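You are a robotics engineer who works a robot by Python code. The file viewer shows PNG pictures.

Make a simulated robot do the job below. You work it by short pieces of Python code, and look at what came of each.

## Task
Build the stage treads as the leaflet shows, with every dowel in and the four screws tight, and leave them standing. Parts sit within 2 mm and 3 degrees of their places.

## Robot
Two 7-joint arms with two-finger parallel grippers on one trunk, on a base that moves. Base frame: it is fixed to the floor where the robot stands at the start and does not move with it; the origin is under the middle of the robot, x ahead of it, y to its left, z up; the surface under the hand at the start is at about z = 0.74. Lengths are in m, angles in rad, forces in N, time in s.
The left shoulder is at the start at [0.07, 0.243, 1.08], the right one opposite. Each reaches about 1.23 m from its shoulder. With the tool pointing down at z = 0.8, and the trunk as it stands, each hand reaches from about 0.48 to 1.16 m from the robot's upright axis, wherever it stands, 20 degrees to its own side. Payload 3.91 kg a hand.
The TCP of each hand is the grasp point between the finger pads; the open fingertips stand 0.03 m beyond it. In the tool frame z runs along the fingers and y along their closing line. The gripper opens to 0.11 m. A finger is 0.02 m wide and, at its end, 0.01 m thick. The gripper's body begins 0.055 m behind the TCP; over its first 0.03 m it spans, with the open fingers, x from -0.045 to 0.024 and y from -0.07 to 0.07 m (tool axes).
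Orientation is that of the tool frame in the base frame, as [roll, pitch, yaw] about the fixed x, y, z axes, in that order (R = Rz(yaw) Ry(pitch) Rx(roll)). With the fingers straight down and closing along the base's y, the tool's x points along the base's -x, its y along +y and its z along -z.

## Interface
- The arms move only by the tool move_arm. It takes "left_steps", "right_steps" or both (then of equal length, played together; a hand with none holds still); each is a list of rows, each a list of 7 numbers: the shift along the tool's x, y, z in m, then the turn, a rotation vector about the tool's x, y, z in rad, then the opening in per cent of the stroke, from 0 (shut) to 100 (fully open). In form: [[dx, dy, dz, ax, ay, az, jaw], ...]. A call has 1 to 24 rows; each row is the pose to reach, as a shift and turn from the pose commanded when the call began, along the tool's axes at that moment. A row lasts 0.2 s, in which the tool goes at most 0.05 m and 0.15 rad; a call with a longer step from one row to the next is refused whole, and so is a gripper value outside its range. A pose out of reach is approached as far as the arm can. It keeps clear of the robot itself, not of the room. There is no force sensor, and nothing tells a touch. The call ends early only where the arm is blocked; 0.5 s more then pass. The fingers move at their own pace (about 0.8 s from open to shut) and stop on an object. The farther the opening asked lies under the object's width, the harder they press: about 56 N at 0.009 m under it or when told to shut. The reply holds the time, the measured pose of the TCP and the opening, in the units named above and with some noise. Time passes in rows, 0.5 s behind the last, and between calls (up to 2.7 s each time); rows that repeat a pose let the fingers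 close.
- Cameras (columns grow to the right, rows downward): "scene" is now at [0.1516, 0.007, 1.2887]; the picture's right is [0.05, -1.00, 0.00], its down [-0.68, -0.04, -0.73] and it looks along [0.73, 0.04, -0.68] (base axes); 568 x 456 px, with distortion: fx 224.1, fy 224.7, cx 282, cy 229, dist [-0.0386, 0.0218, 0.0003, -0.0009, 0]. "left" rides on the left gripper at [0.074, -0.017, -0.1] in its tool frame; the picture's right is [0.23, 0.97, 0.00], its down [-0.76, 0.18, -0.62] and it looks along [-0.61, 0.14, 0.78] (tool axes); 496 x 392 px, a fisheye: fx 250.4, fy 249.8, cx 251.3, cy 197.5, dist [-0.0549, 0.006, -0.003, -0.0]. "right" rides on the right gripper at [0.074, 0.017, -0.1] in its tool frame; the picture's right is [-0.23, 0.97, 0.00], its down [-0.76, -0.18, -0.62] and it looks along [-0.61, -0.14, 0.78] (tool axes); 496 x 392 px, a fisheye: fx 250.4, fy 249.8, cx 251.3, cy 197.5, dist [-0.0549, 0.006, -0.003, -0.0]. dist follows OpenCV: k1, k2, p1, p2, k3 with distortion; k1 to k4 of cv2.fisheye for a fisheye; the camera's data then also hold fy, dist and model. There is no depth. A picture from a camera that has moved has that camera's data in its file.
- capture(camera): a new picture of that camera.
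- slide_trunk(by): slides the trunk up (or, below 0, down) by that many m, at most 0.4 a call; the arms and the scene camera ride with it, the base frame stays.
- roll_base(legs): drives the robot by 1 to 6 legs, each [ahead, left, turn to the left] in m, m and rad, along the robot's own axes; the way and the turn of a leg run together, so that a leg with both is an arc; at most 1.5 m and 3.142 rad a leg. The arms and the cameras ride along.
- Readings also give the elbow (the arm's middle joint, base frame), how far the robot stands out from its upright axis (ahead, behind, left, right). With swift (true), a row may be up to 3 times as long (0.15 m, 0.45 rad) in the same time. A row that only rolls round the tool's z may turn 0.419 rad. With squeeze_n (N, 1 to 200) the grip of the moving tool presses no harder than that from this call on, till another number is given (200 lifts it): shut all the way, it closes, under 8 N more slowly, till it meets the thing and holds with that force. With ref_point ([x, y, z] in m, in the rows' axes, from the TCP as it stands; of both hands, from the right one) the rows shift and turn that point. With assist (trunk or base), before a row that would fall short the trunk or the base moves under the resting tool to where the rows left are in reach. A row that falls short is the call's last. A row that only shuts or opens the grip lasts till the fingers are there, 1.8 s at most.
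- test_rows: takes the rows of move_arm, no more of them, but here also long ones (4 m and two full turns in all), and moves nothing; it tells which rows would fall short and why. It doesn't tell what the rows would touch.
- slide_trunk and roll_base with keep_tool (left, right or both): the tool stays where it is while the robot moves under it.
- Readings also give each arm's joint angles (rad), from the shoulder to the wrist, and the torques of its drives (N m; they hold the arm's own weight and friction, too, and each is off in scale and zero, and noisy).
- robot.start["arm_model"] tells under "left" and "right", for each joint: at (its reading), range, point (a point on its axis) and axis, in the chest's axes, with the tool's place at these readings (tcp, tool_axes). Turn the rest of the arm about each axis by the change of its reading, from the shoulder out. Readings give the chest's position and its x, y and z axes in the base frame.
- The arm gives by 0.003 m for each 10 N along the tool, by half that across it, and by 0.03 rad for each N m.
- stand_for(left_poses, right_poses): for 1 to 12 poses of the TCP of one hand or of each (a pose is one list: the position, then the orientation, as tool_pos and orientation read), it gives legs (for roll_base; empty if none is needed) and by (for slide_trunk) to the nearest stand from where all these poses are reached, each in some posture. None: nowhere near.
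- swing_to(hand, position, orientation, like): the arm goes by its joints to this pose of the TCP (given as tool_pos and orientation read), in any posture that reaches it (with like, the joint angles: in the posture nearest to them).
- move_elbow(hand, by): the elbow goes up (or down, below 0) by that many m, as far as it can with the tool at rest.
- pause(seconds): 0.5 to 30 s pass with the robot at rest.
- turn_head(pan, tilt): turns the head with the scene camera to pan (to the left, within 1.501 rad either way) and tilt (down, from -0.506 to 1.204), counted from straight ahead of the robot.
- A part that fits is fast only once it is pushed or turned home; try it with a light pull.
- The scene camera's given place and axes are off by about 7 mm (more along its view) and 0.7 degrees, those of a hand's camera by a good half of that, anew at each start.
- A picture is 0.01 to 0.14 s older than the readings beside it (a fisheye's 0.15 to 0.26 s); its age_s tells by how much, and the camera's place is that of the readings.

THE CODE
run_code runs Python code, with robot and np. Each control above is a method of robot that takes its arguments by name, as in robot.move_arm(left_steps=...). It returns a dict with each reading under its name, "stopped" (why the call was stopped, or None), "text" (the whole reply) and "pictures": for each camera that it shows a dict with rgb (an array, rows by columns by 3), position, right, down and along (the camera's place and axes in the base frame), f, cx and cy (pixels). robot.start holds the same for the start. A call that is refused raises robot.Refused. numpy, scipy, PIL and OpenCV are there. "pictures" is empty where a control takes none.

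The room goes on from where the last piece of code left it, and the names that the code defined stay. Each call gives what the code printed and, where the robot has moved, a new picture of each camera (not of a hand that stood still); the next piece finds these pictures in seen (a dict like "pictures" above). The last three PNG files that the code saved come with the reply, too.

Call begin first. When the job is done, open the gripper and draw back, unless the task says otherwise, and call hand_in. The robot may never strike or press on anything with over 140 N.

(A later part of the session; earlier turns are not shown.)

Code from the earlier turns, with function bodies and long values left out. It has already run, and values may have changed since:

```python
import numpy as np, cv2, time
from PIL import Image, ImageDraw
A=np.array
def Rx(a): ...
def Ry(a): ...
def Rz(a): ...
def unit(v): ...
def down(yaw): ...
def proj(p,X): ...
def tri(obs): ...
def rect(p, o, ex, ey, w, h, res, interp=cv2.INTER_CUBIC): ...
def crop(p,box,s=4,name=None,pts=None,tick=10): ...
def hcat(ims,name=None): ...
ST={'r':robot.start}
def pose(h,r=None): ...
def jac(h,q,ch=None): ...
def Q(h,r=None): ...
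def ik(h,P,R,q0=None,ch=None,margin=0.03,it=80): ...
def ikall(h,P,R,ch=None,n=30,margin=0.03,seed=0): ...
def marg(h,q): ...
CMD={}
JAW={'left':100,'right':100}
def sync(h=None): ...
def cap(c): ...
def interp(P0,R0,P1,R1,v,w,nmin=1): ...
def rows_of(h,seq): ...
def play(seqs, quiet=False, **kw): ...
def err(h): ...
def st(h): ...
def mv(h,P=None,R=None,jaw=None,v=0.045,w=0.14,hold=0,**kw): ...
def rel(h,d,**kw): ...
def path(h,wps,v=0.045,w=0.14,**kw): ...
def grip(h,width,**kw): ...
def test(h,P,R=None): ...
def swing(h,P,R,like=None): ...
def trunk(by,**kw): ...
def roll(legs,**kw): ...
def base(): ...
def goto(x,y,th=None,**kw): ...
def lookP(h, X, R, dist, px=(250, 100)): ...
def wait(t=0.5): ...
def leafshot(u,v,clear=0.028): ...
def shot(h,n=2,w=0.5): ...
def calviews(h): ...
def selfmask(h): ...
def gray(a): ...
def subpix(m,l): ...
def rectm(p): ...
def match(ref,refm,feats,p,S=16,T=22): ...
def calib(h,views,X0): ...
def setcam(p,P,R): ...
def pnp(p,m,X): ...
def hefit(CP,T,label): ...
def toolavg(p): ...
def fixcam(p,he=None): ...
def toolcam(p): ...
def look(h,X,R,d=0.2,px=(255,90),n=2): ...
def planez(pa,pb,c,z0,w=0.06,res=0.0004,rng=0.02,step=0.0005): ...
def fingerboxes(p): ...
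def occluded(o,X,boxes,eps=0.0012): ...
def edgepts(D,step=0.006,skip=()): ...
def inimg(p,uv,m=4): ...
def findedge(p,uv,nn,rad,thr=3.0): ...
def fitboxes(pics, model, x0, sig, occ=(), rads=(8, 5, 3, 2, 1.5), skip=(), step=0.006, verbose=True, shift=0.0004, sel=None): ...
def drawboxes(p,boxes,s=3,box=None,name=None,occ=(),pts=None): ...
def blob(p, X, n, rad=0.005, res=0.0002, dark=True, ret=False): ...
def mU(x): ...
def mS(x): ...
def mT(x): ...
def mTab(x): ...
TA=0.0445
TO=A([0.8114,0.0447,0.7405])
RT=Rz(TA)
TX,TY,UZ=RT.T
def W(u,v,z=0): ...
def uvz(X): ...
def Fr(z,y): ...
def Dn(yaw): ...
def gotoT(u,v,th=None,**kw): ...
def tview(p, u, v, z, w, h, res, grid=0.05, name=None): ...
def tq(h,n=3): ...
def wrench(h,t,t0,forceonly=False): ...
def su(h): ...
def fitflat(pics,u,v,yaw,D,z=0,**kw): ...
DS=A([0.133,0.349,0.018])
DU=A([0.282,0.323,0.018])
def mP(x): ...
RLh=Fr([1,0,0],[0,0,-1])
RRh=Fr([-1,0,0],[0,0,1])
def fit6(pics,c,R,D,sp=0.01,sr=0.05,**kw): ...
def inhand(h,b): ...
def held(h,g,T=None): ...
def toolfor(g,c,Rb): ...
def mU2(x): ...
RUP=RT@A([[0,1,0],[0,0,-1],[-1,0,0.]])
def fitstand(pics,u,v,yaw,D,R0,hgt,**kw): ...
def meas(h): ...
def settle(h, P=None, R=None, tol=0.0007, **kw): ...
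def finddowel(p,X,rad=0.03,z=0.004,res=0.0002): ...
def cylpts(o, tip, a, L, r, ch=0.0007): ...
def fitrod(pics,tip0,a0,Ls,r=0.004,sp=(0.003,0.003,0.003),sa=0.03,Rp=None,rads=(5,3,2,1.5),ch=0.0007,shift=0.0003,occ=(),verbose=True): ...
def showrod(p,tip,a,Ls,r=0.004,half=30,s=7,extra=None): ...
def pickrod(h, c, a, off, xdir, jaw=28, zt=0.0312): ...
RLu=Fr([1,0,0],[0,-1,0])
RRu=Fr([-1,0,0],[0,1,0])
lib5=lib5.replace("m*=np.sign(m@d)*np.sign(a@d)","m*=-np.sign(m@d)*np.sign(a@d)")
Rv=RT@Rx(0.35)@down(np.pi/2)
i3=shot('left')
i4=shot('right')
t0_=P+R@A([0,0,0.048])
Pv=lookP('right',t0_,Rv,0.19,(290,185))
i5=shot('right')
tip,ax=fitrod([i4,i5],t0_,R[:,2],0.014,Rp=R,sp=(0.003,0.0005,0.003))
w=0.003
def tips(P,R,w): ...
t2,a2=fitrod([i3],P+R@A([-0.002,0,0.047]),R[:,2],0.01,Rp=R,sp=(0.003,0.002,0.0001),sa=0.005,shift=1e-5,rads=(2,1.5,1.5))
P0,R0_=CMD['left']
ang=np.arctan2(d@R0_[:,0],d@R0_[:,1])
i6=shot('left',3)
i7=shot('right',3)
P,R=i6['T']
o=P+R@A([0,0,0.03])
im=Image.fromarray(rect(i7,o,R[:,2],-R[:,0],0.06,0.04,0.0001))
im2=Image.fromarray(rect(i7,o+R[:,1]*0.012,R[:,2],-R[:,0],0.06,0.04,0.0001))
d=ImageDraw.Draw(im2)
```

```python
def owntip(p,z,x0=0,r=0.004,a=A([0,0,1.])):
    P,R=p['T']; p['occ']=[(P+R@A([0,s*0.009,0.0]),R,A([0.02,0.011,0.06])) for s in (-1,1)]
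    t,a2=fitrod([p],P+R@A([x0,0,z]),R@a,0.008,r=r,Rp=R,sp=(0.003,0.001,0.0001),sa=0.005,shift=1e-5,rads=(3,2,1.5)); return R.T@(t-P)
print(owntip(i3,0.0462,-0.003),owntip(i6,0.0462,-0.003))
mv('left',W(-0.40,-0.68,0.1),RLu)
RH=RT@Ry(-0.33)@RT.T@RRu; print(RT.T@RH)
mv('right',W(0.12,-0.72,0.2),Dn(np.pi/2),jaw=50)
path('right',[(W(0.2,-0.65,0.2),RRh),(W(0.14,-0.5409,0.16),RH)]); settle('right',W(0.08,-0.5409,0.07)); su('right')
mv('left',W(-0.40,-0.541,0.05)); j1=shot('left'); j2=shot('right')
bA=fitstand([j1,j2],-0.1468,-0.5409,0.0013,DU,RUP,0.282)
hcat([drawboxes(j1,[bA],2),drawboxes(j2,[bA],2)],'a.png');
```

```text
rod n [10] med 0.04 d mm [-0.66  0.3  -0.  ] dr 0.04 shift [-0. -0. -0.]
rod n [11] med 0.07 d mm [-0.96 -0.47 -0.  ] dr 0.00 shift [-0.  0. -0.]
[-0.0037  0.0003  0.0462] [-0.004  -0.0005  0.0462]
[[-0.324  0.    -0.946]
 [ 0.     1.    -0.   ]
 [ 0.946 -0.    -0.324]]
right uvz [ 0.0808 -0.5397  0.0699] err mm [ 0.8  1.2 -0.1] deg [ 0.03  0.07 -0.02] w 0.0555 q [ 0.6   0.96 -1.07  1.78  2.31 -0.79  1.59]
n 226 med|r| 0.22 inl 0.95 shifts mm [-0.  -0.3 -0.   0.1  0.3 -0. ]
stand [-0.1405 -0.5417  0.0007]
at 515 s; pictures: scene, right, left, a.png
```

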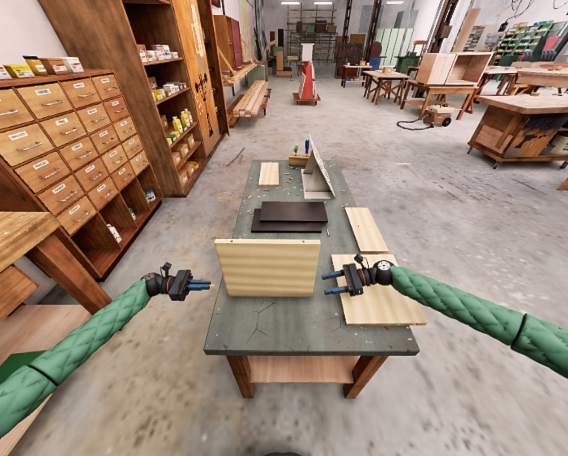

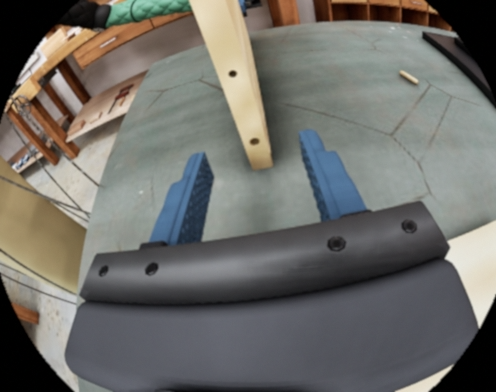

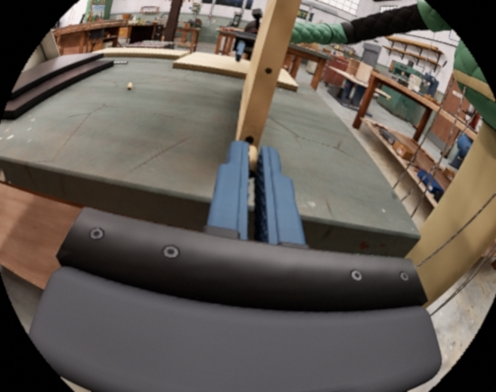

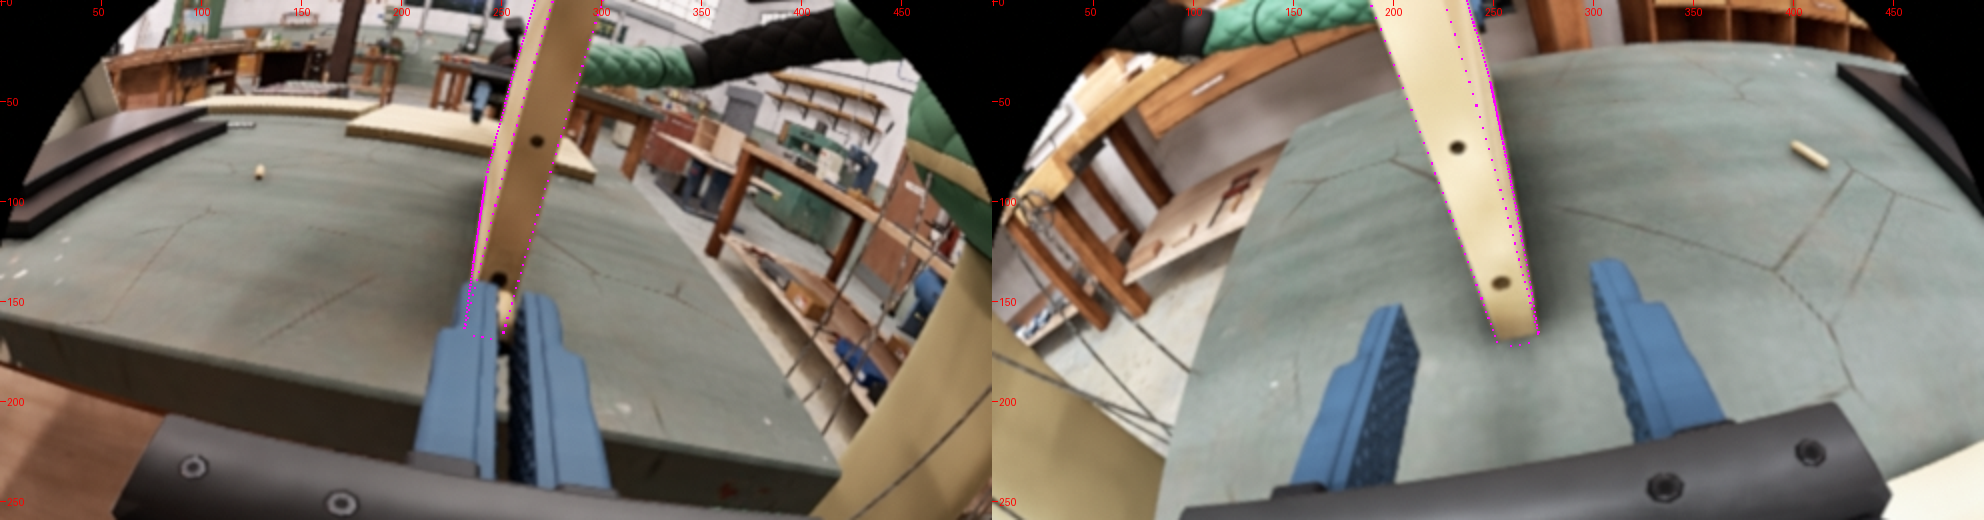

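```python
mv('right',W(0.05,-0.542,0.06),jaw=35); mv('right',W(-0.003,-0.542,0.05),v=0.01); su('right'); grip('right',0); su('right')
J=[]
for (u,v,z) in ((-0.385,-0.541,0.012),(-0.385,-0.511,0.02),(-0.385,-0.571,0.02),(-0.37,-0.541,-0.005)):
    if z<0.015: u=min(u,-0.385)
    if z<0.015: z=0.02 if z>0 else 0.016
    mv('left',W(u,v,z)); J.append(shot('left'))
def hole(pics,X,n,rad=0.0045):
    X=A(X,float)
    for it in range(3):
        obs=[(p,proj(p,blob(p,X,n,rad))[0]) for p in pics]; X,e=tri(obs)
    return X,e
for z in (0.035,0.098):
    X,e=hole(J,W(-0.3083,-0.5412,z),TX); print(uvz(X),e)
hcat([Image.fromarray(rect(p,W(-0.3083,-0.5412,0.06),-TY,-UZ,0.04,0.11,0.0002)) for p in J],'a.png');
```

```text
right uvz [-0.002  -0.5408  0.0498] err mm [ 1.   1.2 -0.2] deg [-0.07  0.13 -0.09] w 0.0383 q [ 0.64  0.85 -1.15  1.78  2.22 -0.69  1.67]
right uvz [-0.003  -0.541   0.0512] err mm [0.  1.  1.2] deg [-0.12  0.07 -0.04] w 0.0178 q [ 0.64  0.84 -1.15  1.78  2.21 -0.69  1.67]
[-0.3054 -0.5423  0.0342] [array([ 0.02, -0.44]), array([-0.18,  0.63]), array([ 0.03, -0.09]), array([ 0.14, -0.12])]
[-0.3043 -0.5422  0.0979] [array([ 0.06, -0.4 ]), array([-0.31,  0.76]), array([ 0.05, -0.3 ]), array([ 0.19, -0.1 ])]
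at 523 s; pictures: scene, right, left, a.png
```

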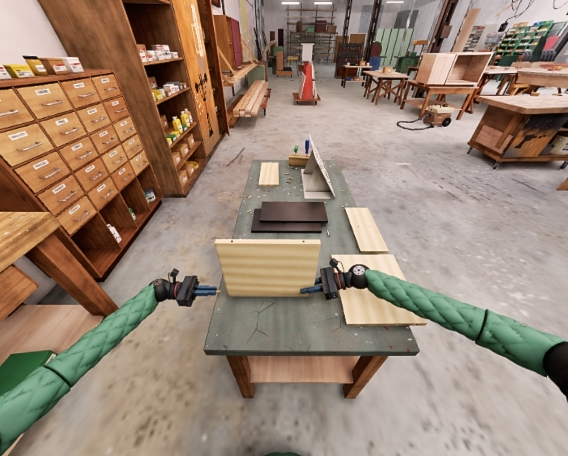

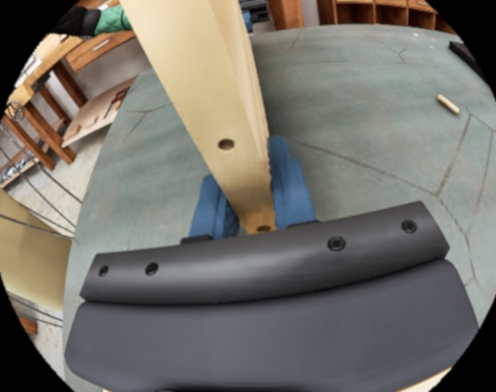

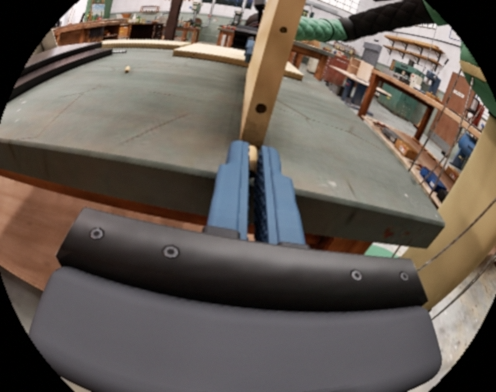

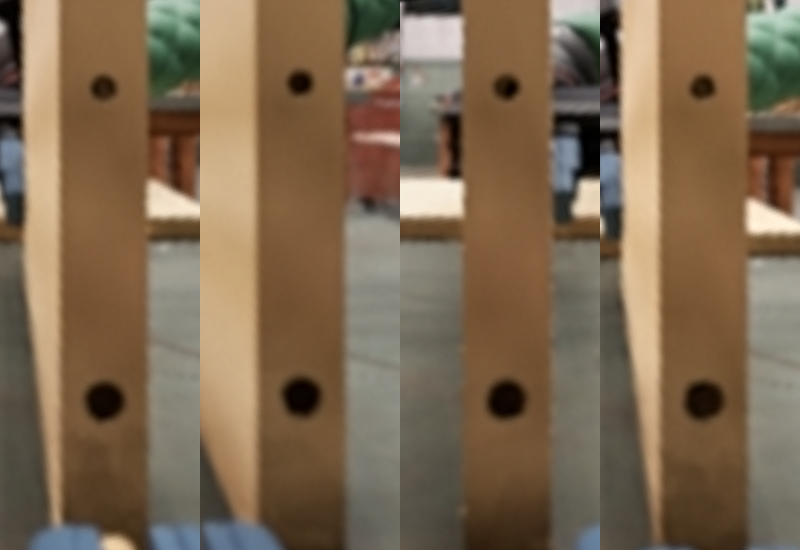

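```python
uE=-0.307
for p in J: print([uvz(blob(p,W(uE,-0.5422,z),TX,r))[1:] for z,r in ((0.035,0.0045),(0.098,0.0035))])
gT=A([-0.0033,0,0.0462])
def tiperr(p):
    P,R=p['T']; X=blob(p,W(uE,-0.5422,0.098),TX,0.0035)-UZ*0.0631; return (P+R@gT-X)@RT
Pt=W(uE-0.006,-0.5422,0.035)-RLu@gT
mv('left',Pt-TX*0.012,RLu); mv('left',Pt,v=0.006)
for i in range(5):
    p=shot('left'); e=tiperr(p); print((e*1000).round(2),uvz(p['T'][0]),uvz(CMD['left'][0]))
    if np.hypot(e[1],e[2])<0.0003: break
    rel('left',-(TY*e[1]+UZ*e[2]))
crop(p,(220,20,310,180),5,'a.png');
```

```text
[array([-0.5422,  0.0344]), array([-0.5419,  0.0975])]
[array([-0.5418,  0.0353]), array([-0.5415,  0.0985])]
[array([-0.5424,  0.0347]), array([-0.5424,  0.0976])]
[array([-0.5421,  0.0346]), array([-0.5418,  0.0976])]
[-5.62  2.28  1.41] [-0.3588 -0.5401  0.0396] [-0.3592 -0.5422  0.0383]
[-4.64  0.02  0.76] [-0.3578 -0.5432  0.0387] [-0.3592 -0.5445  0.0369]
[-4.99  0.1   0.24] [-0.3582 -0.5433  0.0382] [-0.3592 -0.5445  0.0361]
at 527 s; pictures: scene, left, a.png
```

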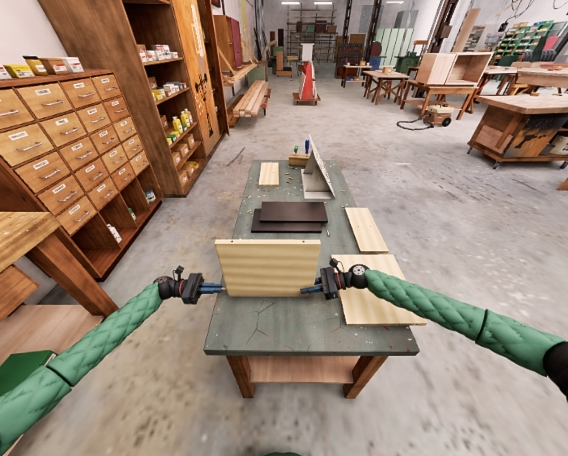

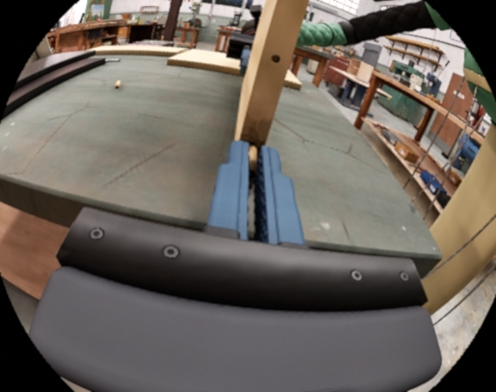

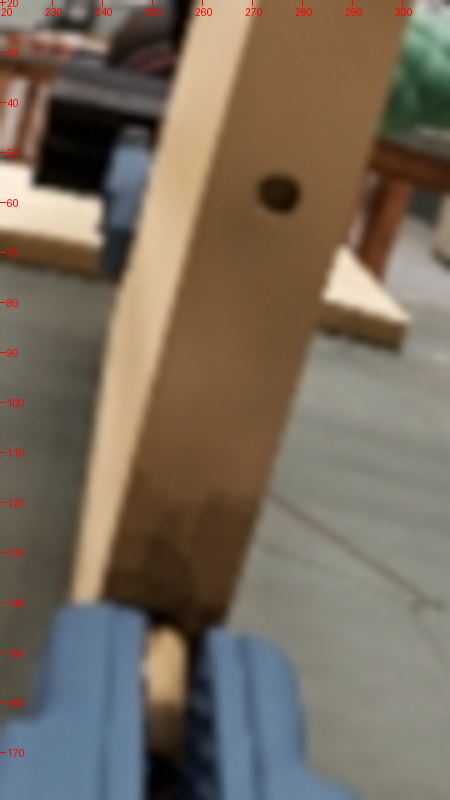

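```python
t0=tq('left',3); tr0=tq('right',2)
for i in range(8):
    rel('left',TX*0.002); t=tq('left',2); p=shot('left',1,0); e=tiperr(p)
    print(i,(e*1000).round(2),'cmd u %.4f'%uvz(CMD['left'][0])[0],'F',wrench('left',t,t0,True)[:3].round(1),'right u %.4f'%uvz(pose('right')[0])[0])
    if wrench('left',t,t0,True)[0]<-16: break
crop(p,(220,20,310,180),4,'a.png');
```

```text
0 [-3.54 -0.29  0.04] cmd u -0.3572 F [-0.4 -0.5  0.8] right u -0.0020
1 [-0.86  0.77 -0.52] cmd u -0.3552 F [-2.1 -0.4  0.8] right u -0.0019
2 [1.3  0.82 0.32] cmd u -0.3532 F [-2.2 -1.1  1.4] right u -0.0020
3 [ 2.97 -0.44 -0.66] cmd u -0.3512 F [-2.6 -1.1 -1.2] right u -0.0017
4 [ 3.48 -0.35 -0.37] cmd u -0.3492 F [-4.1 -0.6 -2.4] right u -0.0011
5 [ 5.5  -0.64 -0.46] cmd u -0.3472 F [-5.6 -1.2 -1.3] right u -0.0006
6 [ 6.5  -0.65 -0.54] cmd u -0.3452 F [-7.9  1.1 -2.4] right u 0.0001
7 [ 8.3  -0.66 -0.45] cmd u -0.3432 F [-10.3  -1.1  -2.3] right u 0.0008
at 542 s; pictures: scene, left, a.png
```

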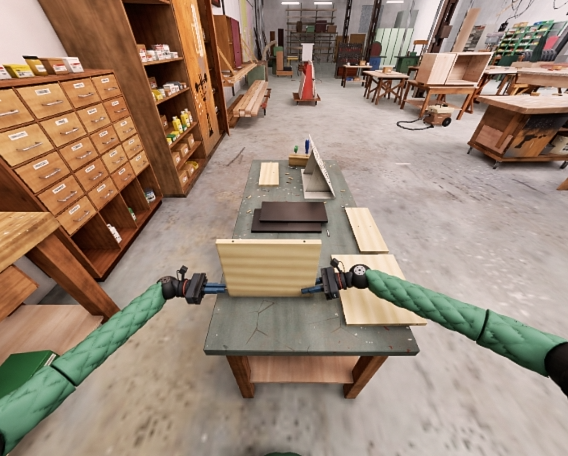

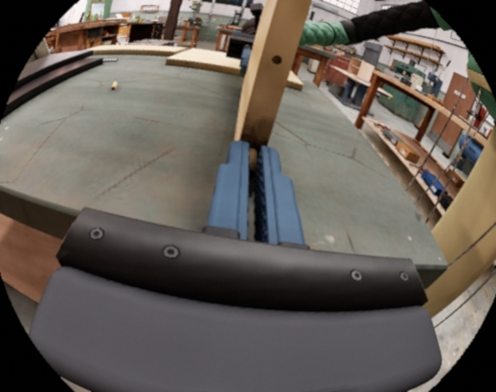

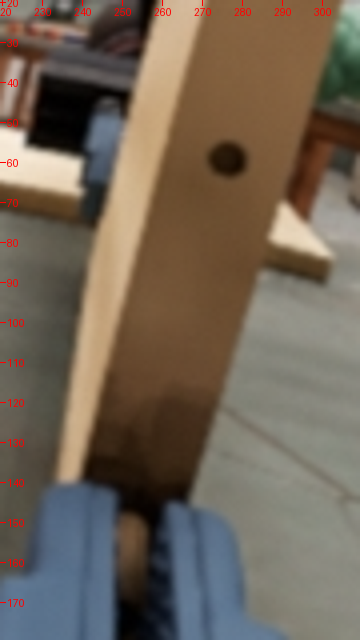

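```python
def both(dl,dr,n=1):
    return play({'left':[(CMD['left'][0]+A(dl)*k/n,CMD['left'][1],JAW['left']) for k in range(1,n+1)],'right':[(CMD['right'][0]+A(dr)*k/n,CMD['right'][1],JAW['right']) for k in range(1,n+1)]})
for i in range(8):
    both(TX*0.0015,-TX*0.0015); t=tq('left',2); p=shot('left',1,0); e=tiperr(p); ur=uvz(meas('right')[0])[0]; F=wrench('left',t,t0,True)[:3]
    dep=e[0]-(ur+0.002)
    print(i,(e*1000).round(2),'depth %.1f'%(dep*1000),'F',F.round(1),'right u %.4f'%ur,ST['r']['left_gripper_width'])
    if F[0]<-36 or dep>0.0145: break
crop(p,(220,20,310,180),4,'a.png');
```

```text
0 [ 8.12 -0.58 -0.44] depth 6.0 F [-10.4  -0.1  -1.6] right u 0.0001 0.0058
1 [ 9.3  -0.63 -0.42] depth 7.9 F [-14.4   1.9  -2.9] right u -0.0006 0.0058
2 [10.72 -0.53 -0.45] depth 9.7 F [-15.1   0.6  -1.7] right u -0.0010 0.0058
3 [10.33 -0.34 -0.37] depth 10.6 F [-17.6   2.1  -3.2] right u -0.0022 0.0058
4 [10.72 -0.25 -0.27] depth 11.1 F [-20.5   0.   -2.9] right u -0.0024 0.0058
5 [10.91 -0.22 -0.26] depth 11.5 F [-22.1   1.7  -2.9] right u -0.0026 0.0058
6 [12.51 -0.29 -0.29] depth 14.8 F [-24.2   1.9  -1.3] right u -0.0043 0.0058
at 553 s; pictures: scene, right, left, a.png
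```

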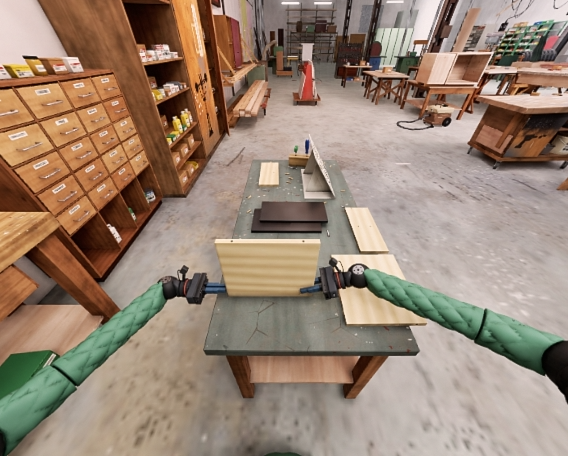

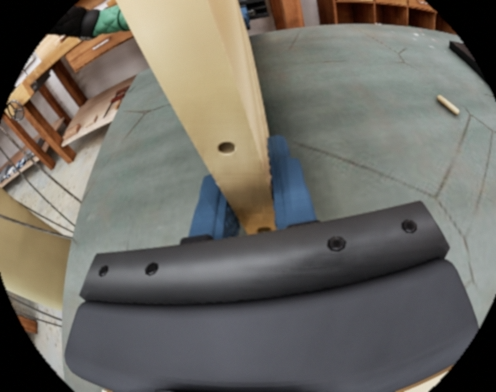

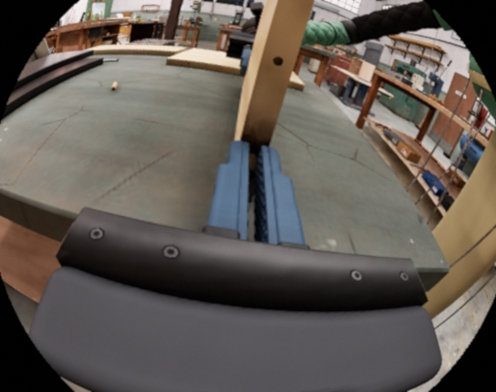

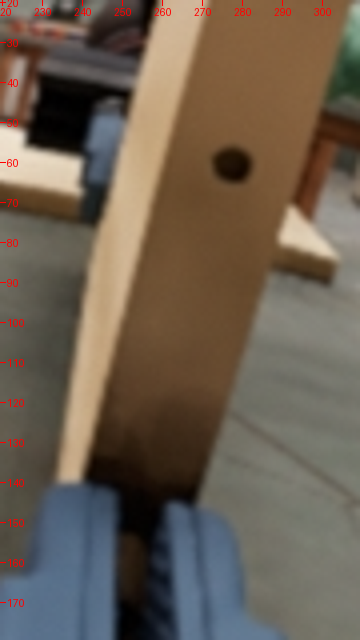

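```python
def relax():
    wait(); TL=meas('left'); TR=meas('right'); n=3
    s={h:[(P,R,JAW[h]) for P,R in interp(*CMD[h],T[0],CMD[h][1],0.004,0.1,n)] for h,T in (('left',TL),('right',TR))}
    return s
su('left'); su('right')
both(-TX*0.0075,TX*0.0085,3); su('left'); su('right'); print(wrench('left',tq('left',2),t0,True))
grip('left',0.03); rel('left',-TX*0.03,v=0.01); rel('left',-TY*0.05,jaw=100); k1=shot('left'); rel('left',TY*0.11); k2=shot('left')
Xp,e=hole([k1,k2],W(uE,-0.5422,0.098),TX,0.0035); print(uvz(Xp),e)
tip,ax=fitrod([k1,k2],Xp-UZ*0.0631-TX*0.016,-TX,0.012,Rp=RT,sp=(0.005,0.0005,0.0005),sa=0.01); print((tip-Xp)@RT)
hcat([showrod(p,tip,ax,0.012) for p in (k1,k2)],'a.png');
```

```text
left uvz [-0.3408 -0.5416  0.0383] err mm [-8.1  2.9  2.2] deg [-0.14  0.6   0.22] w 0.0058 q [ 0.22  0.77 -0.55  1.59  2.4  -1.17  1.41]
right uvz [-0.0042 -0.5396  0.0504] err mm [9.3 2.4 0.4] deg [-0.12 -0.22  0.19] w 0.0178 q [ 0.64  0.84 -1.15  1.78  2.21 -0.69  1.68]
left uvz [-0.3422 -0.541   0.038 ] err mm [-2.   3.5  1.9] deg [-0.1   0.38  0.11] w 0.0058 q [ 0.22  0.77 -0.55  1.59  2.4  -1.17  1.41]
right uvz [-0.0034 -0.5399  0.0497] err mm [ 1.6  2.1 -0.3] deg [-0.1  -0.16  0.25] w 0.0178 q [ 0.64  0.84 -1.15  1.78  2.21 -0.69  1.68]
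[-8.4276 -0.579  -0.9821  0.009   0.3406  0.2709]
[-0.3096 -0.5407  0.0984] [array([ 0.14, -0.58]), array([-0.18,  0.52])]
rod n [25, 29] med 0.11 d mm [ 0.45 -0.28  0.18] dr 0.04 shift [-0.  -0.  -0.1  0.  -0.1  0.1]
[-0.0156 -0.0003 -0.0629]
at 560 s; pictures: scene, left, a.png
```

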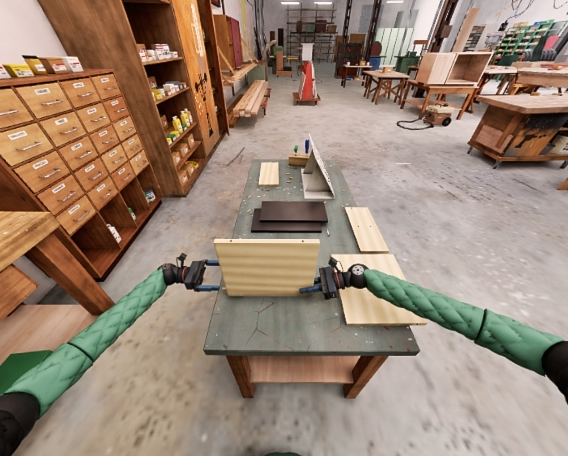

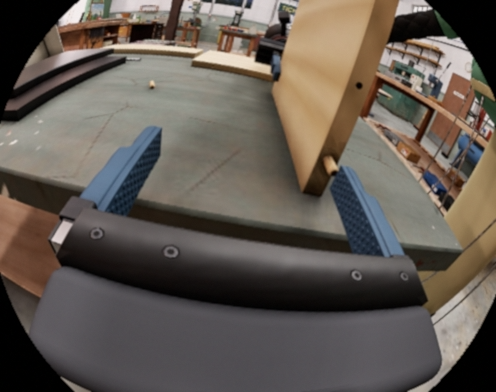

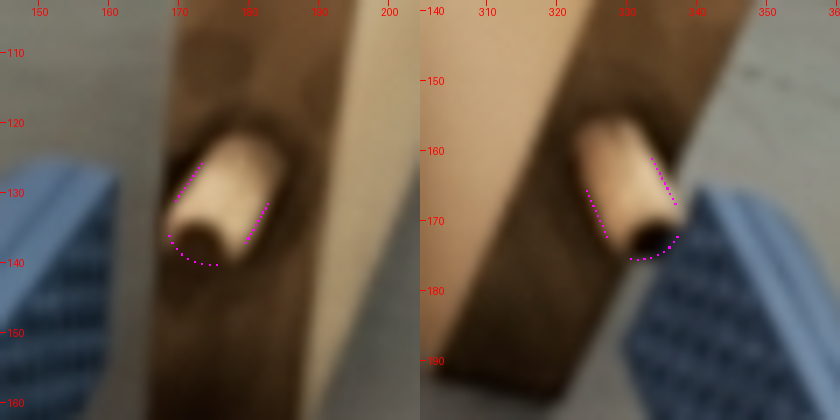

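```python
print(uvz(tip))
mv('left',tip-TX*0.06,RLu,jaw=0); settle('left',tip-TX*0.036); t0=tq('left',3)
rel('left',TX*0.006,v=0.003); ur0=uvz(meas('right')[0])[0]
for i in range(12):
    both(TX*0.002,-TX*0.002); t=tq('left',2); ul=uvz(meas('left')[0])[0]; ur=uvz(meas('right')[0])[0]; F=wrench('left',t,t0,True)[:3]
    print(i,'out %.1f'%((uvz(Xp)[0]+ur-ur0-ul-0.03)*1000),'F',F.round(1),'left %.4f right u %.4f'%(ul,ur))
    if F[0]<-46: break
n_=i+1; su('left'); su('right')
```

```text
[-0.3251 -0.541   0.0354]
0 out 16.6 F [-6.6 -1.  -1.3] left -0.3557 right u -0.0051
1 out 15.9 F [-9.1  1.  -1.9] left -0.3556 right u -0.0057
2 out 15.7 F [-15.1  -1.5   1.8] left -0.3555 right u -0.0058
3 out 15.5 F [-18.6   2.8  -0. ] left -0.3554 right u -0.0060
4 out 15.8 F [-22.8   2.1  -1.6] left -0.3556 right u -0.0058
5 out 14.2 F [-26.    2.   -0.9] left -0.3549 right u -0.0068
6 out 13.4 F [-28.6   2.6  -1.8] left -0.3545 right u -0.0071
7 out 11.2 F [-31.6   1.2  -0.9] left -0.3528 right u -0.0075
8 out 11.4 F [-35.9   1.5  -2.1] left -0.3532 right u -0.0078
9 out 9.3 F [-37.5   4.7  -2.3] left -0.3523 right u -0.0090
10 out 6.7 F [-40.8   2.   -1.7] left -0.3511 right u -0.0104
11 out 4.7 F [-42.9   2.3  -1.5] left -0.3509 right u -0.0121
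left uvz [-0.3519 -0.539   0.0356] err mm [-20.8   2.    0.2] deg [0.27 0.03 0.01] w 0.0001 q [ 0.22  0.77 -0.54  1.57  2.42 -1.19  1.39]
right uvz [-0.012  -0.5375  0.0505] err mm [17.   4.5  0.5] deg [-0.09 -0.39  0.31] w 0.0180 q [ 0.66  0.83 -1.17  1.78  2.2  -0.68  1.68]
at 583 s; pictures: scene, right, left
```

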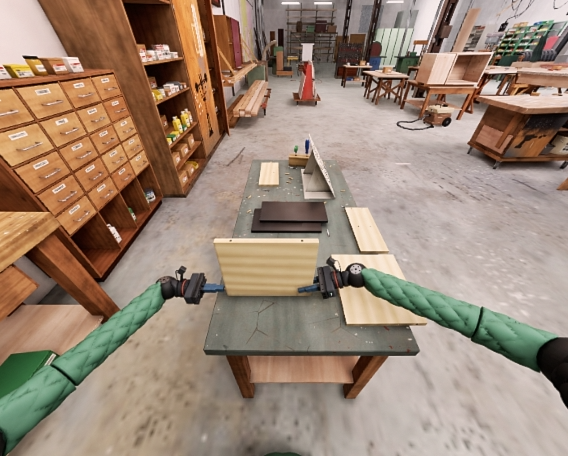

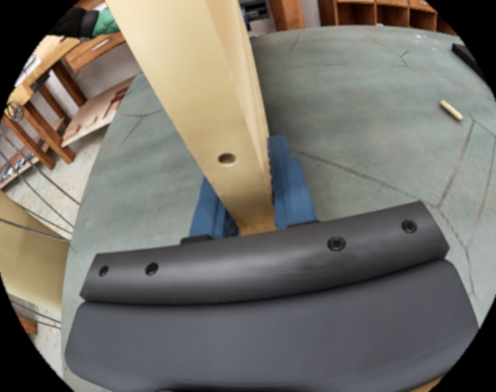

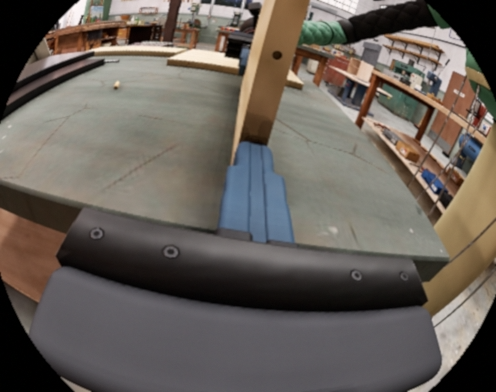

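```python
both(-TX*0.020,TX*0.016,5); su('left'); su('right')
rel('left',-TX*0.02,v=0.01); rel('left',-TY*0.05,jaw=100); k1=shot('left'); rel('left',TY*0.095); k2=shot('left')
Xp,e=hole([k1,k2],W(uE-0.003,-0.541,0.098),TX,0.0035); print(uvz(Xp),e)
hcat([crop(p,np.r_[proj(p,Xp-UZ*0.063)[0]-30,proj(p,Xp-UZ*0.063)[0]+30],7,pts=proj(p,[Xp-UZ*0.063-TX*s for s in (0,0.005,0.01,0.015)])) for p in (k1,k2)],'a.png');
```

```text
left uvz [-0.3532 -0.5413  0.0343] err mm [-2.1 -0.3 -1.1] deg [ 0.33 -0.31 -0.51] w 0.0001 q [ 0.22  0.77 -0.54  1.57  2.42 -1.2   1.38]
right uvz [-0.0132 -0.5402  0.0497] err mm [-0.2  1.8 -0.3] deg [-0.03 -0.16  0.32] w 0.0180 q [ 0.65  0.83 -1.16  1.78  2.2  -0.68  1.68]
[-0.3139 -0.5423  0.0979] [array([ 0.2 , -0.88]), array([-0.26,  0.82])]
at 588 s; pictures: scene, right, left, a.png
```

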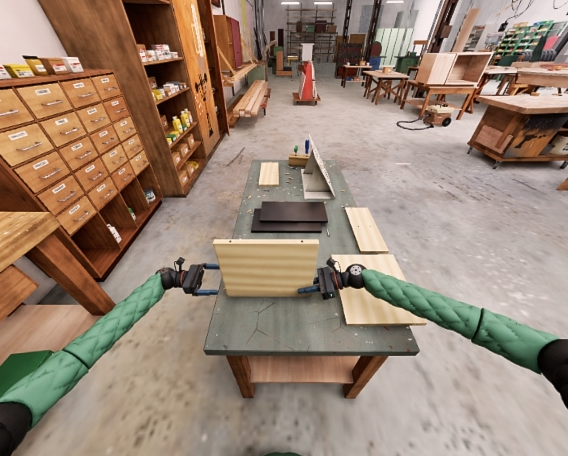

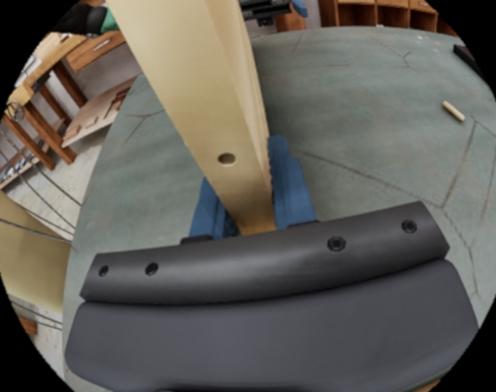

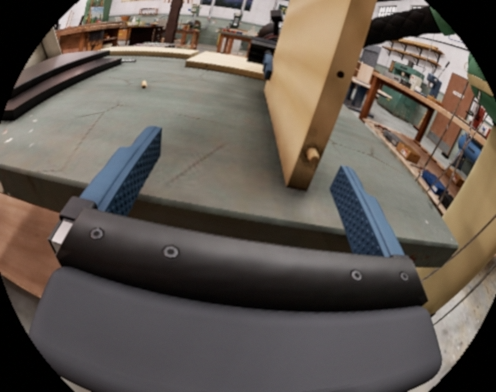

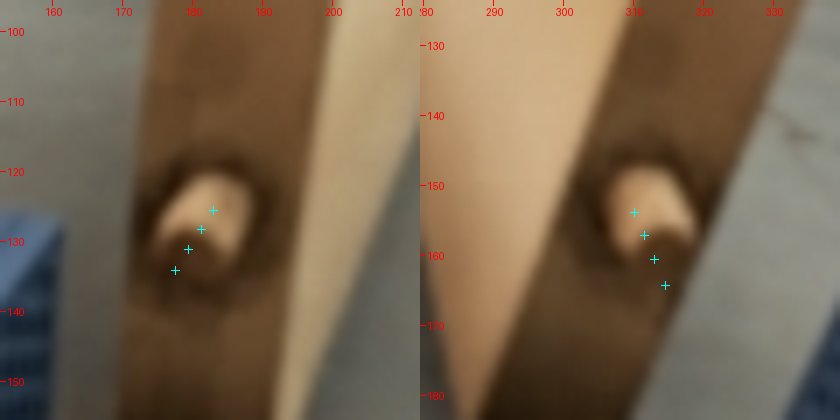

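```python
def dowelout(pics,base,n,out0):
    # base: mouth of the hole; n: outward. Uses the dowel's dark end face
    obs=[(p,proj(p,blob(p,base+n*out0,n,0.0026))[0]) for p in pics]; X,e=tri(obs); return X,e
X,e=dowelout([k1,k2],Xp-UZ*0.063,-TX,0.010); print((X-Xp)@RT,e)
uL=uvz(Xp)[0]; vA=uvz(Xp)[1]
grip('right',0.04); rel('right',RH[:,2]*-0.07,v=0.02); su('right')
PtR=W(uL+0.323+0.006,-0.5415,0.032)-RH[:,2]*0.03
mv('right',PtR+TX*0.015+UZ*0.01,RH,jaw=0,hold=3); settle('right',PtR+TX*0.002)
mv('left',W(uL-0.06,vA,0.035),RLu,jaw=0,hold=3); settle('left',W(uL-0.044,vA,0.035)); t0=tq('left',3); su('left'); su('right')
for i in range(16):
    both(TX*0.0025,-TX*0.0025); t=tq('left',1); ul=uvz(meas('left')[0])[0]; ur=uvz(meas('right')[0])[0]; F=wrench('left',t,t0,True)[:3]
    print(i,'gap %.1f'%((ur-ul)*1000),'F',F.round(1),'left %.4f right u %.4f'%(ul,ur))
    if F[0]<-55: break
su('left'); su('right')
```

```text
[-0.014   0.0005 -0.063 ] [array([ 0.28, -1.45]), array([-0.3 ,  1.36])]
right uvz [ 0.0539 -0.54    0.0711] err mm [ 0.7  2.  -1.6] deg [-0.12  0.01 -0.15] w 0.0399 q [ 0.62  0.93 -1.1   1.8   2.28 -0.75  1.63]
left uvz [-0.3601 -0.5402  0.0355] err mm [-2.2  2.1  0.5] deg [ 0.19  0.1  -0.22] w 0.0001 q [ 0.22  0.78 -0.54  1.57  2.42 -1.2   1.38]
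right uvz [ 0.0455 -0.5425  0.0421] err mm [ 0.  -1.   0.4] deg [-0.25 -0.1  -0.12] w 0.0000 q [ 0.6   0.89 -1.1   1.76  2.27 -0.75  1.6 ]
0 gap 400.0 F [-0.5 -0.  -1.9] left -0.3568 right u 0.0432
1 gap 396.6 F [-2.4 -0.8 -0.7] left -0.3547 right u 0.0419
2 gap 395.6 F [-2.7 -2.1  1. ] left -0.3546 right u 0.0410
3 gap 395.1 F [-10.3  -0.3  -1.9] left -0.3541 right u 0.0410
4 gap 394.4 F [-16.3  -2.6  -0.4] left -0.3541 right u 0.0403
5 gap 394.0 F [-21.2   0.1   0.1] left -0.3539 right u 0.0401
6 gap 393.7 F [-25.6   0.   -3.7] left -0.3536 right u 0.0401
7 gap 393.7 F [-33.2  -1.6   0.9] left -0.3540 right u 0.0397
8 gap 393.7 F [-37.2  -2.4   0.7] left -0.3541 right u 0.0395
9 gap 394.2 F [-45.   -0.2  -1.8] left -0.3546 right u 0.0396
10 gap 394.6 F [-49.4   0.6  -1.1] left -0.3550 right u 0.0396
11 gap 394.4 F [-56.3   0.9  -3. ] left -0.3551 right u 0.0393
left uvz [-0.3558 -0.5381  0.0352] err mm [-27.9   4.2   0.2] deg [0.12 0.55 0.06] w 0.0001 q [ 0.22  0.78 -0.54  1.57  2.41 -1.19  1.4 ]
right uvz [ 0.0391 -0.54    0.0429] err mm [23.6  1.5  1.2] deg [-0.3  -0.5  -0.35] w 0.0000 q [ 0.62  0.89 -1.13  1.77  2.26 -0.73  1.62]
at 611 s; pictures: scene, right, left
```

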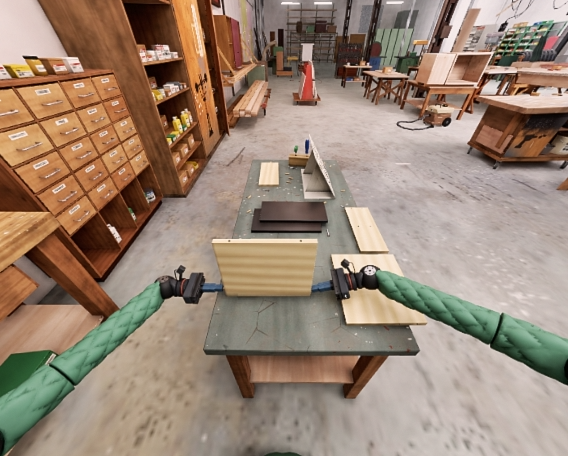

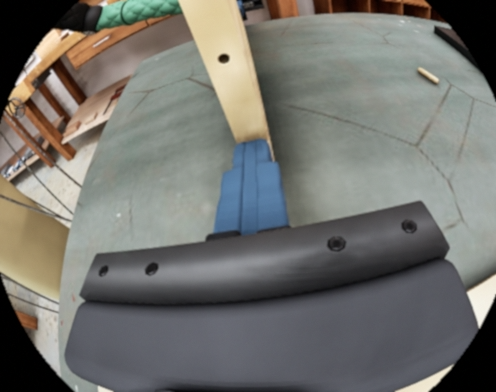

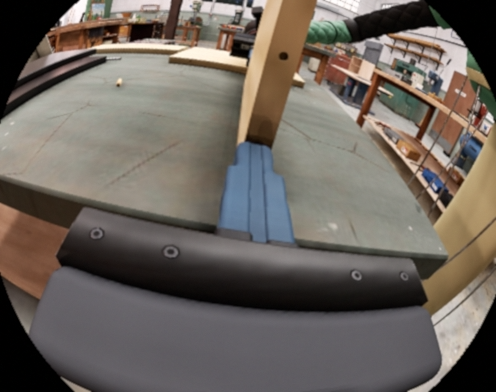

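```python
both(-TX*0.027,TX*0.023,6); both(-TX*0.04,TX*0.04+UZ*0.02,4)
k1=shot('left'); k2=shot('right')
def mv2(PL,RL,PR,RR,v=0.045,w=0.14,jl=None,jr=None,**kw):
    n=max(len(interp(*CMD['left'],A(PL),RL,v,w)),len(interp(*CMD['right'],A(PR),RR,v,w)))
    return play({h:[(p,r,JAW[h] if j is None else j) for p,r in interp(*CMD[h],A(P),R,v,w,n)] for h,P,R,j in (('left',PL,RL,jl),('right',PR,RR,jr))},**kw)
def RB(): return Rz(base()[2])
def Bp(x,y,z): b=base(); return A([b[0],b[1],TO[2]])+RB()@A([x,y,z])
def shz(): return ST['r']['chest position'][2]
mv2(W(-0.48,-0.56,0.15),RLh,W(0.2,-0.56,0.18),RRh,jl=100,jr=100)
mv2(W(-0.46,-0.6,0.3),Dn(np.pi/2),W(0.2,-0.6,0.3),Dn(np.pi/2))
trunk(1.42-shz()); print(uvz(pose('left')[0]),uvz(pose('right')[0]),uvz(ST['r']['left_elbow']),uvz(ST['r']['right_elbow']),ST['r']['stands out'])
su('left'); su('right')
```

```text
[-0.4626 -0.6003  0.4473] [ 0.1993 -0.5999  0.452 ] [-0.8128 -0.9387  0.5049] [ 0.6052 -0.8733  0.5317] [0.66, 0.27, 0.817, 0.793]
left uvz [-0.4626 -0.6003  0.4473] err mm [0. 0. 0.] deg [0. 0. 0.] w 0.1101 q [ 0.71  1.12 -0.64  2.22  1.35 -1.86  0.89]
right uvz [ 0.1993 -0.5999  0.452 ] err mm [0. 0. 0.] deg [0. 0. 0.] w 0.1100 q [ 0.95  1.06 -0.92  2.24  1.39 -1.82  1.06]
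at 623 s; pictures: scene, right, left
```

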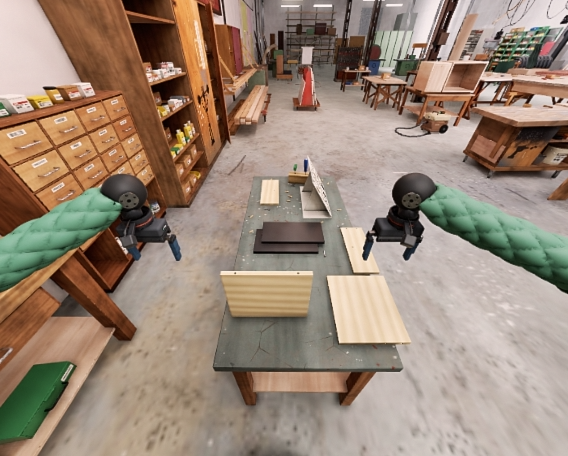

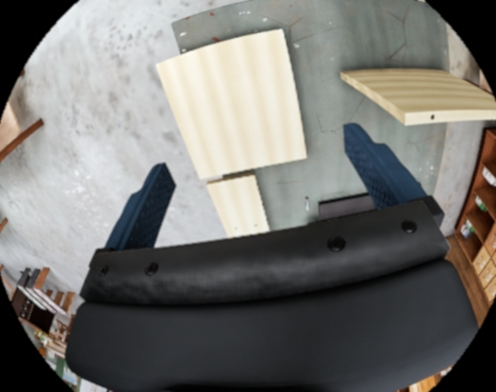

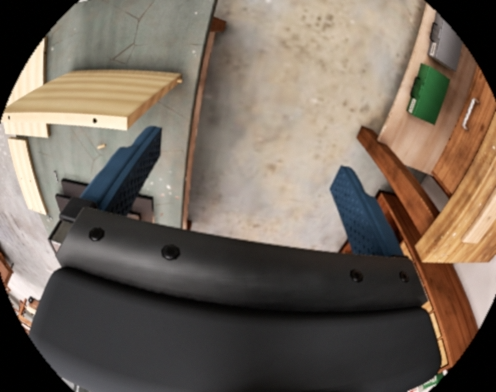

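```python
def to_near(v,u=-0.8):
    b=uvz(np.r_[base()[:2],0])
    if b[1]<-0.95:
        gotoT(b[0],min(b[1],-1.2),0); gotoT(u,-1.2,0)
    gotoT(u,v,0)
def to_end(u=-0.1,v=-1.2):
    b=uvz(np.r_[base()[:2],0])
    if b[1]>-0.95: gotoT(b[0],-1.22,0); gotoT(u,-1.22,np.pi/2)
    gotoT(u,v,np.pi/2)
to_near(0.45)
trunk(-0.15)
m1=look('left',W(-0.2,0.47,0.01),Dn(0),0.36,(250,120)); m2=shot('right')
x,bx=fitflat([m1,m2],-0.205,0.455,0.015,DS,rads=(14,8,5,3,2,1.5))
tview(m1,-0.15,0.45,0.004,0.45,0.62,0.0007,0.05,'a.png');
```

```text
base [ 0.7679 -1.1591  0.06  ]
base [ 0.0681 -1.1963  0.059 ]
Traceback (most recent call last):
  File "code64", line 11, in <module>
    to_near(0.45)
    ~~~~~~~^^^^^^
  File "code64", line 6, in to_near
    gotoT(u,v,0)
    ~~~~~^^^^^^^
  File "code29", line 8, in gotoT
    X=W(u,v); goto(X[0],X[1],None if th is None else th+TA,**kw)
              ~~~~^^^^^^^^^^^^^^^^^^^^^^^^^^^^^^^^^^^^^^^^^^^^^^
Refused: 1.6565636927027456 is not a number from -1.5 to 1.5
at 632 s; pictures: scene, right, left
```

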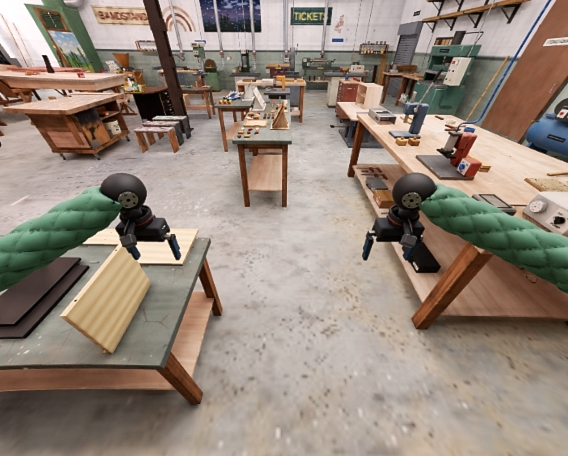

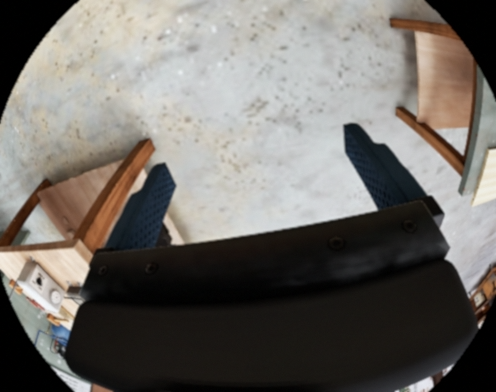

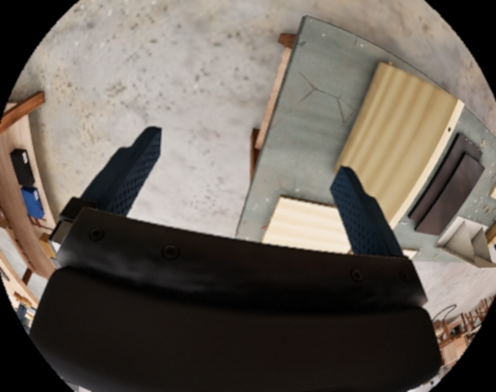

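```python
def goto(x,y,th=None,**kw):
    for k in range(4):
        b=base(); d=Rz(-b[2])@A([x-b[0],y-b[1],0]); L=np.linalg.norm(d); legs=[]
        if L>1.0:
            r=roll([[d[0]/2,d[1]/2,0]],**kw)
            if r['stopped']: raise RuntimeError('base stopped')
            continue
        if L>0.01: legs.append([d[0],d[1],0])
        if th is not None:
            a=(th-b[2]+np.pi)%(2*np.pi)-np.pi
            if abs(a)>0.02: legs.append([0,0,a])
        if legs and roll(legs,**kw)['stopped']: raise RuntimeError('base stopped')
        break
def sb(): b=base(); print('base uv',uvz(np.r_[b[:2],0])[:2].round(3),'th %.3f'%(b[2]-TA),'shz %.3f'%shz())
gotoT(-0.8,0.45,0); sb()
trunk(-0.15)
m1=look('left',W(-0.2,0.47,0.01),Dn(0),0.36,(250,120)); m2=shot('right')
x,bx=fitflat([m1,m2],-0.205,0.455,0.015,DS,rads=(14,8,5,3,2,1.5))
tview(m1,-0.15,0.45,0.004,0.45,0.62,0.0007,0.05,'a.png');
```

```text
base uv [-0.794  0.458] th -0.012 shz 1.420
n 320 med|r| 0.15 inl 0.93 shifts mm [-0.1  0.   0.   0.1 -0.   0.2]
flat [-0.1972  0.4678  0.0258]
at 648 s; pictures: scene, right, left, a.png
```

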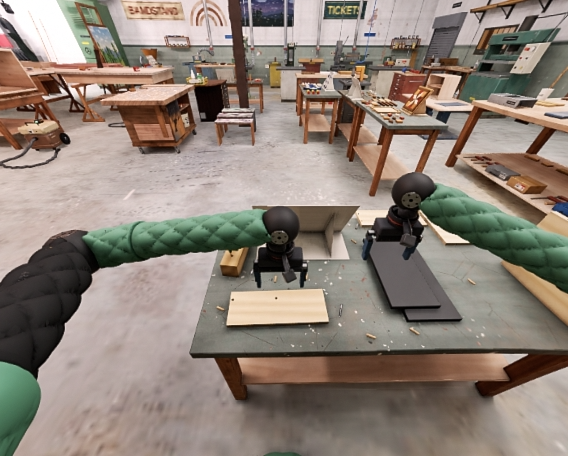

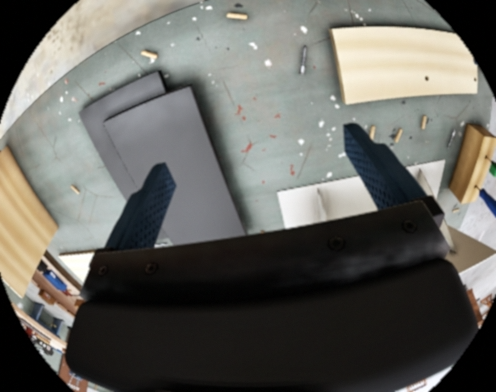

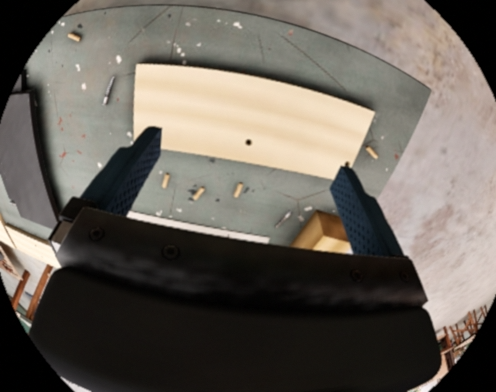

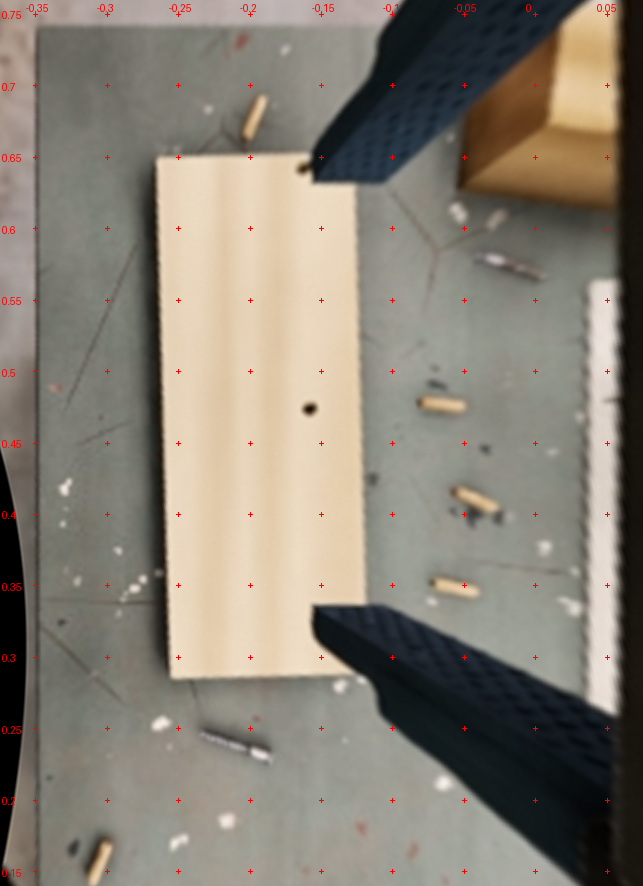

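```python
mv('left',W(-0.107,0.468,0.1),Dn(0)); settle('left',W(-0.107,0.468,0.045)); mv('left',W(-0.107,0.468,0.035),v=0.005)
mv('left',W(-0.251,0.468,0.035),v=0.008); su('left'); rel('left',TX*0.012); rel('left',UZ*0.08)
m3=look('left',W(-0.32,0.47,0.01),Dn(0),0.36,(250,140))
x,bx=fitflat([m3],-0.327,0.468,0.0,DS); bL=bx[0]
su('right')
for nm,R in (('x=-v',RLh),('x=+v',RLh@Rz(np.pi))):
    print(nm,test('right',W(-0.45,0.468,0.012),R))
    for q in ikall('right',W(-0.45,0.468,0.012),R,n=6): print(q.round(2))
```

```text
left uvz [-0.2508  0.4664  0.0355] err mm [ 0.2 -1.6  0.5] deg [ 0.03 -0.11 -0.11] w 0.1101 q [ 0.98  0.59 -1.56  2.07  0.98 -1.53  1.51]
n 170 med|r| 0.08 inl 0.92 shifts mm [ 0.  -0.  -0.1]
flat [-0.3265  0.4672  0.0027]
right uvz [-0.202   0.1521  0.3015] err mm [-1.1 -3.3 -1.2] deg [0. 0. 0.] w 0.1100 q [ 0.95  1.06 -0.92  2.24  1.39 -1.82  1.06]
x=-v right hand would fall short: row 1 (row 1: the arm would meet the other arm; short by 0.288 m and 1.222 rad; another posture of the arm reaches the last pose; with assist the robot looks for a place from which the rows are in reach)
[ 0.6   0.43 -2.05  2.09 -1.17 -1.97  0.13]
[-0.73  0.03 -0.58  2.09  0.99  0.51 -2.89]
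[-0.86 -0.21 -0.41  2.09 -2.83 -0.33  0.83]
x=+v right hand would fall short: row 1 (row 1: joint 4 at its end (1 is at the shoulder); short by 0.336 m and 1.414 rad; another posture of the arm reaches the last pose; with assist the robot looks for a place from which the rows are in reach)
[-0.72  0.05 -0.6   2.09 -2.11 -0.54 -2.92]
at 662 s; pictures: scene, left
```

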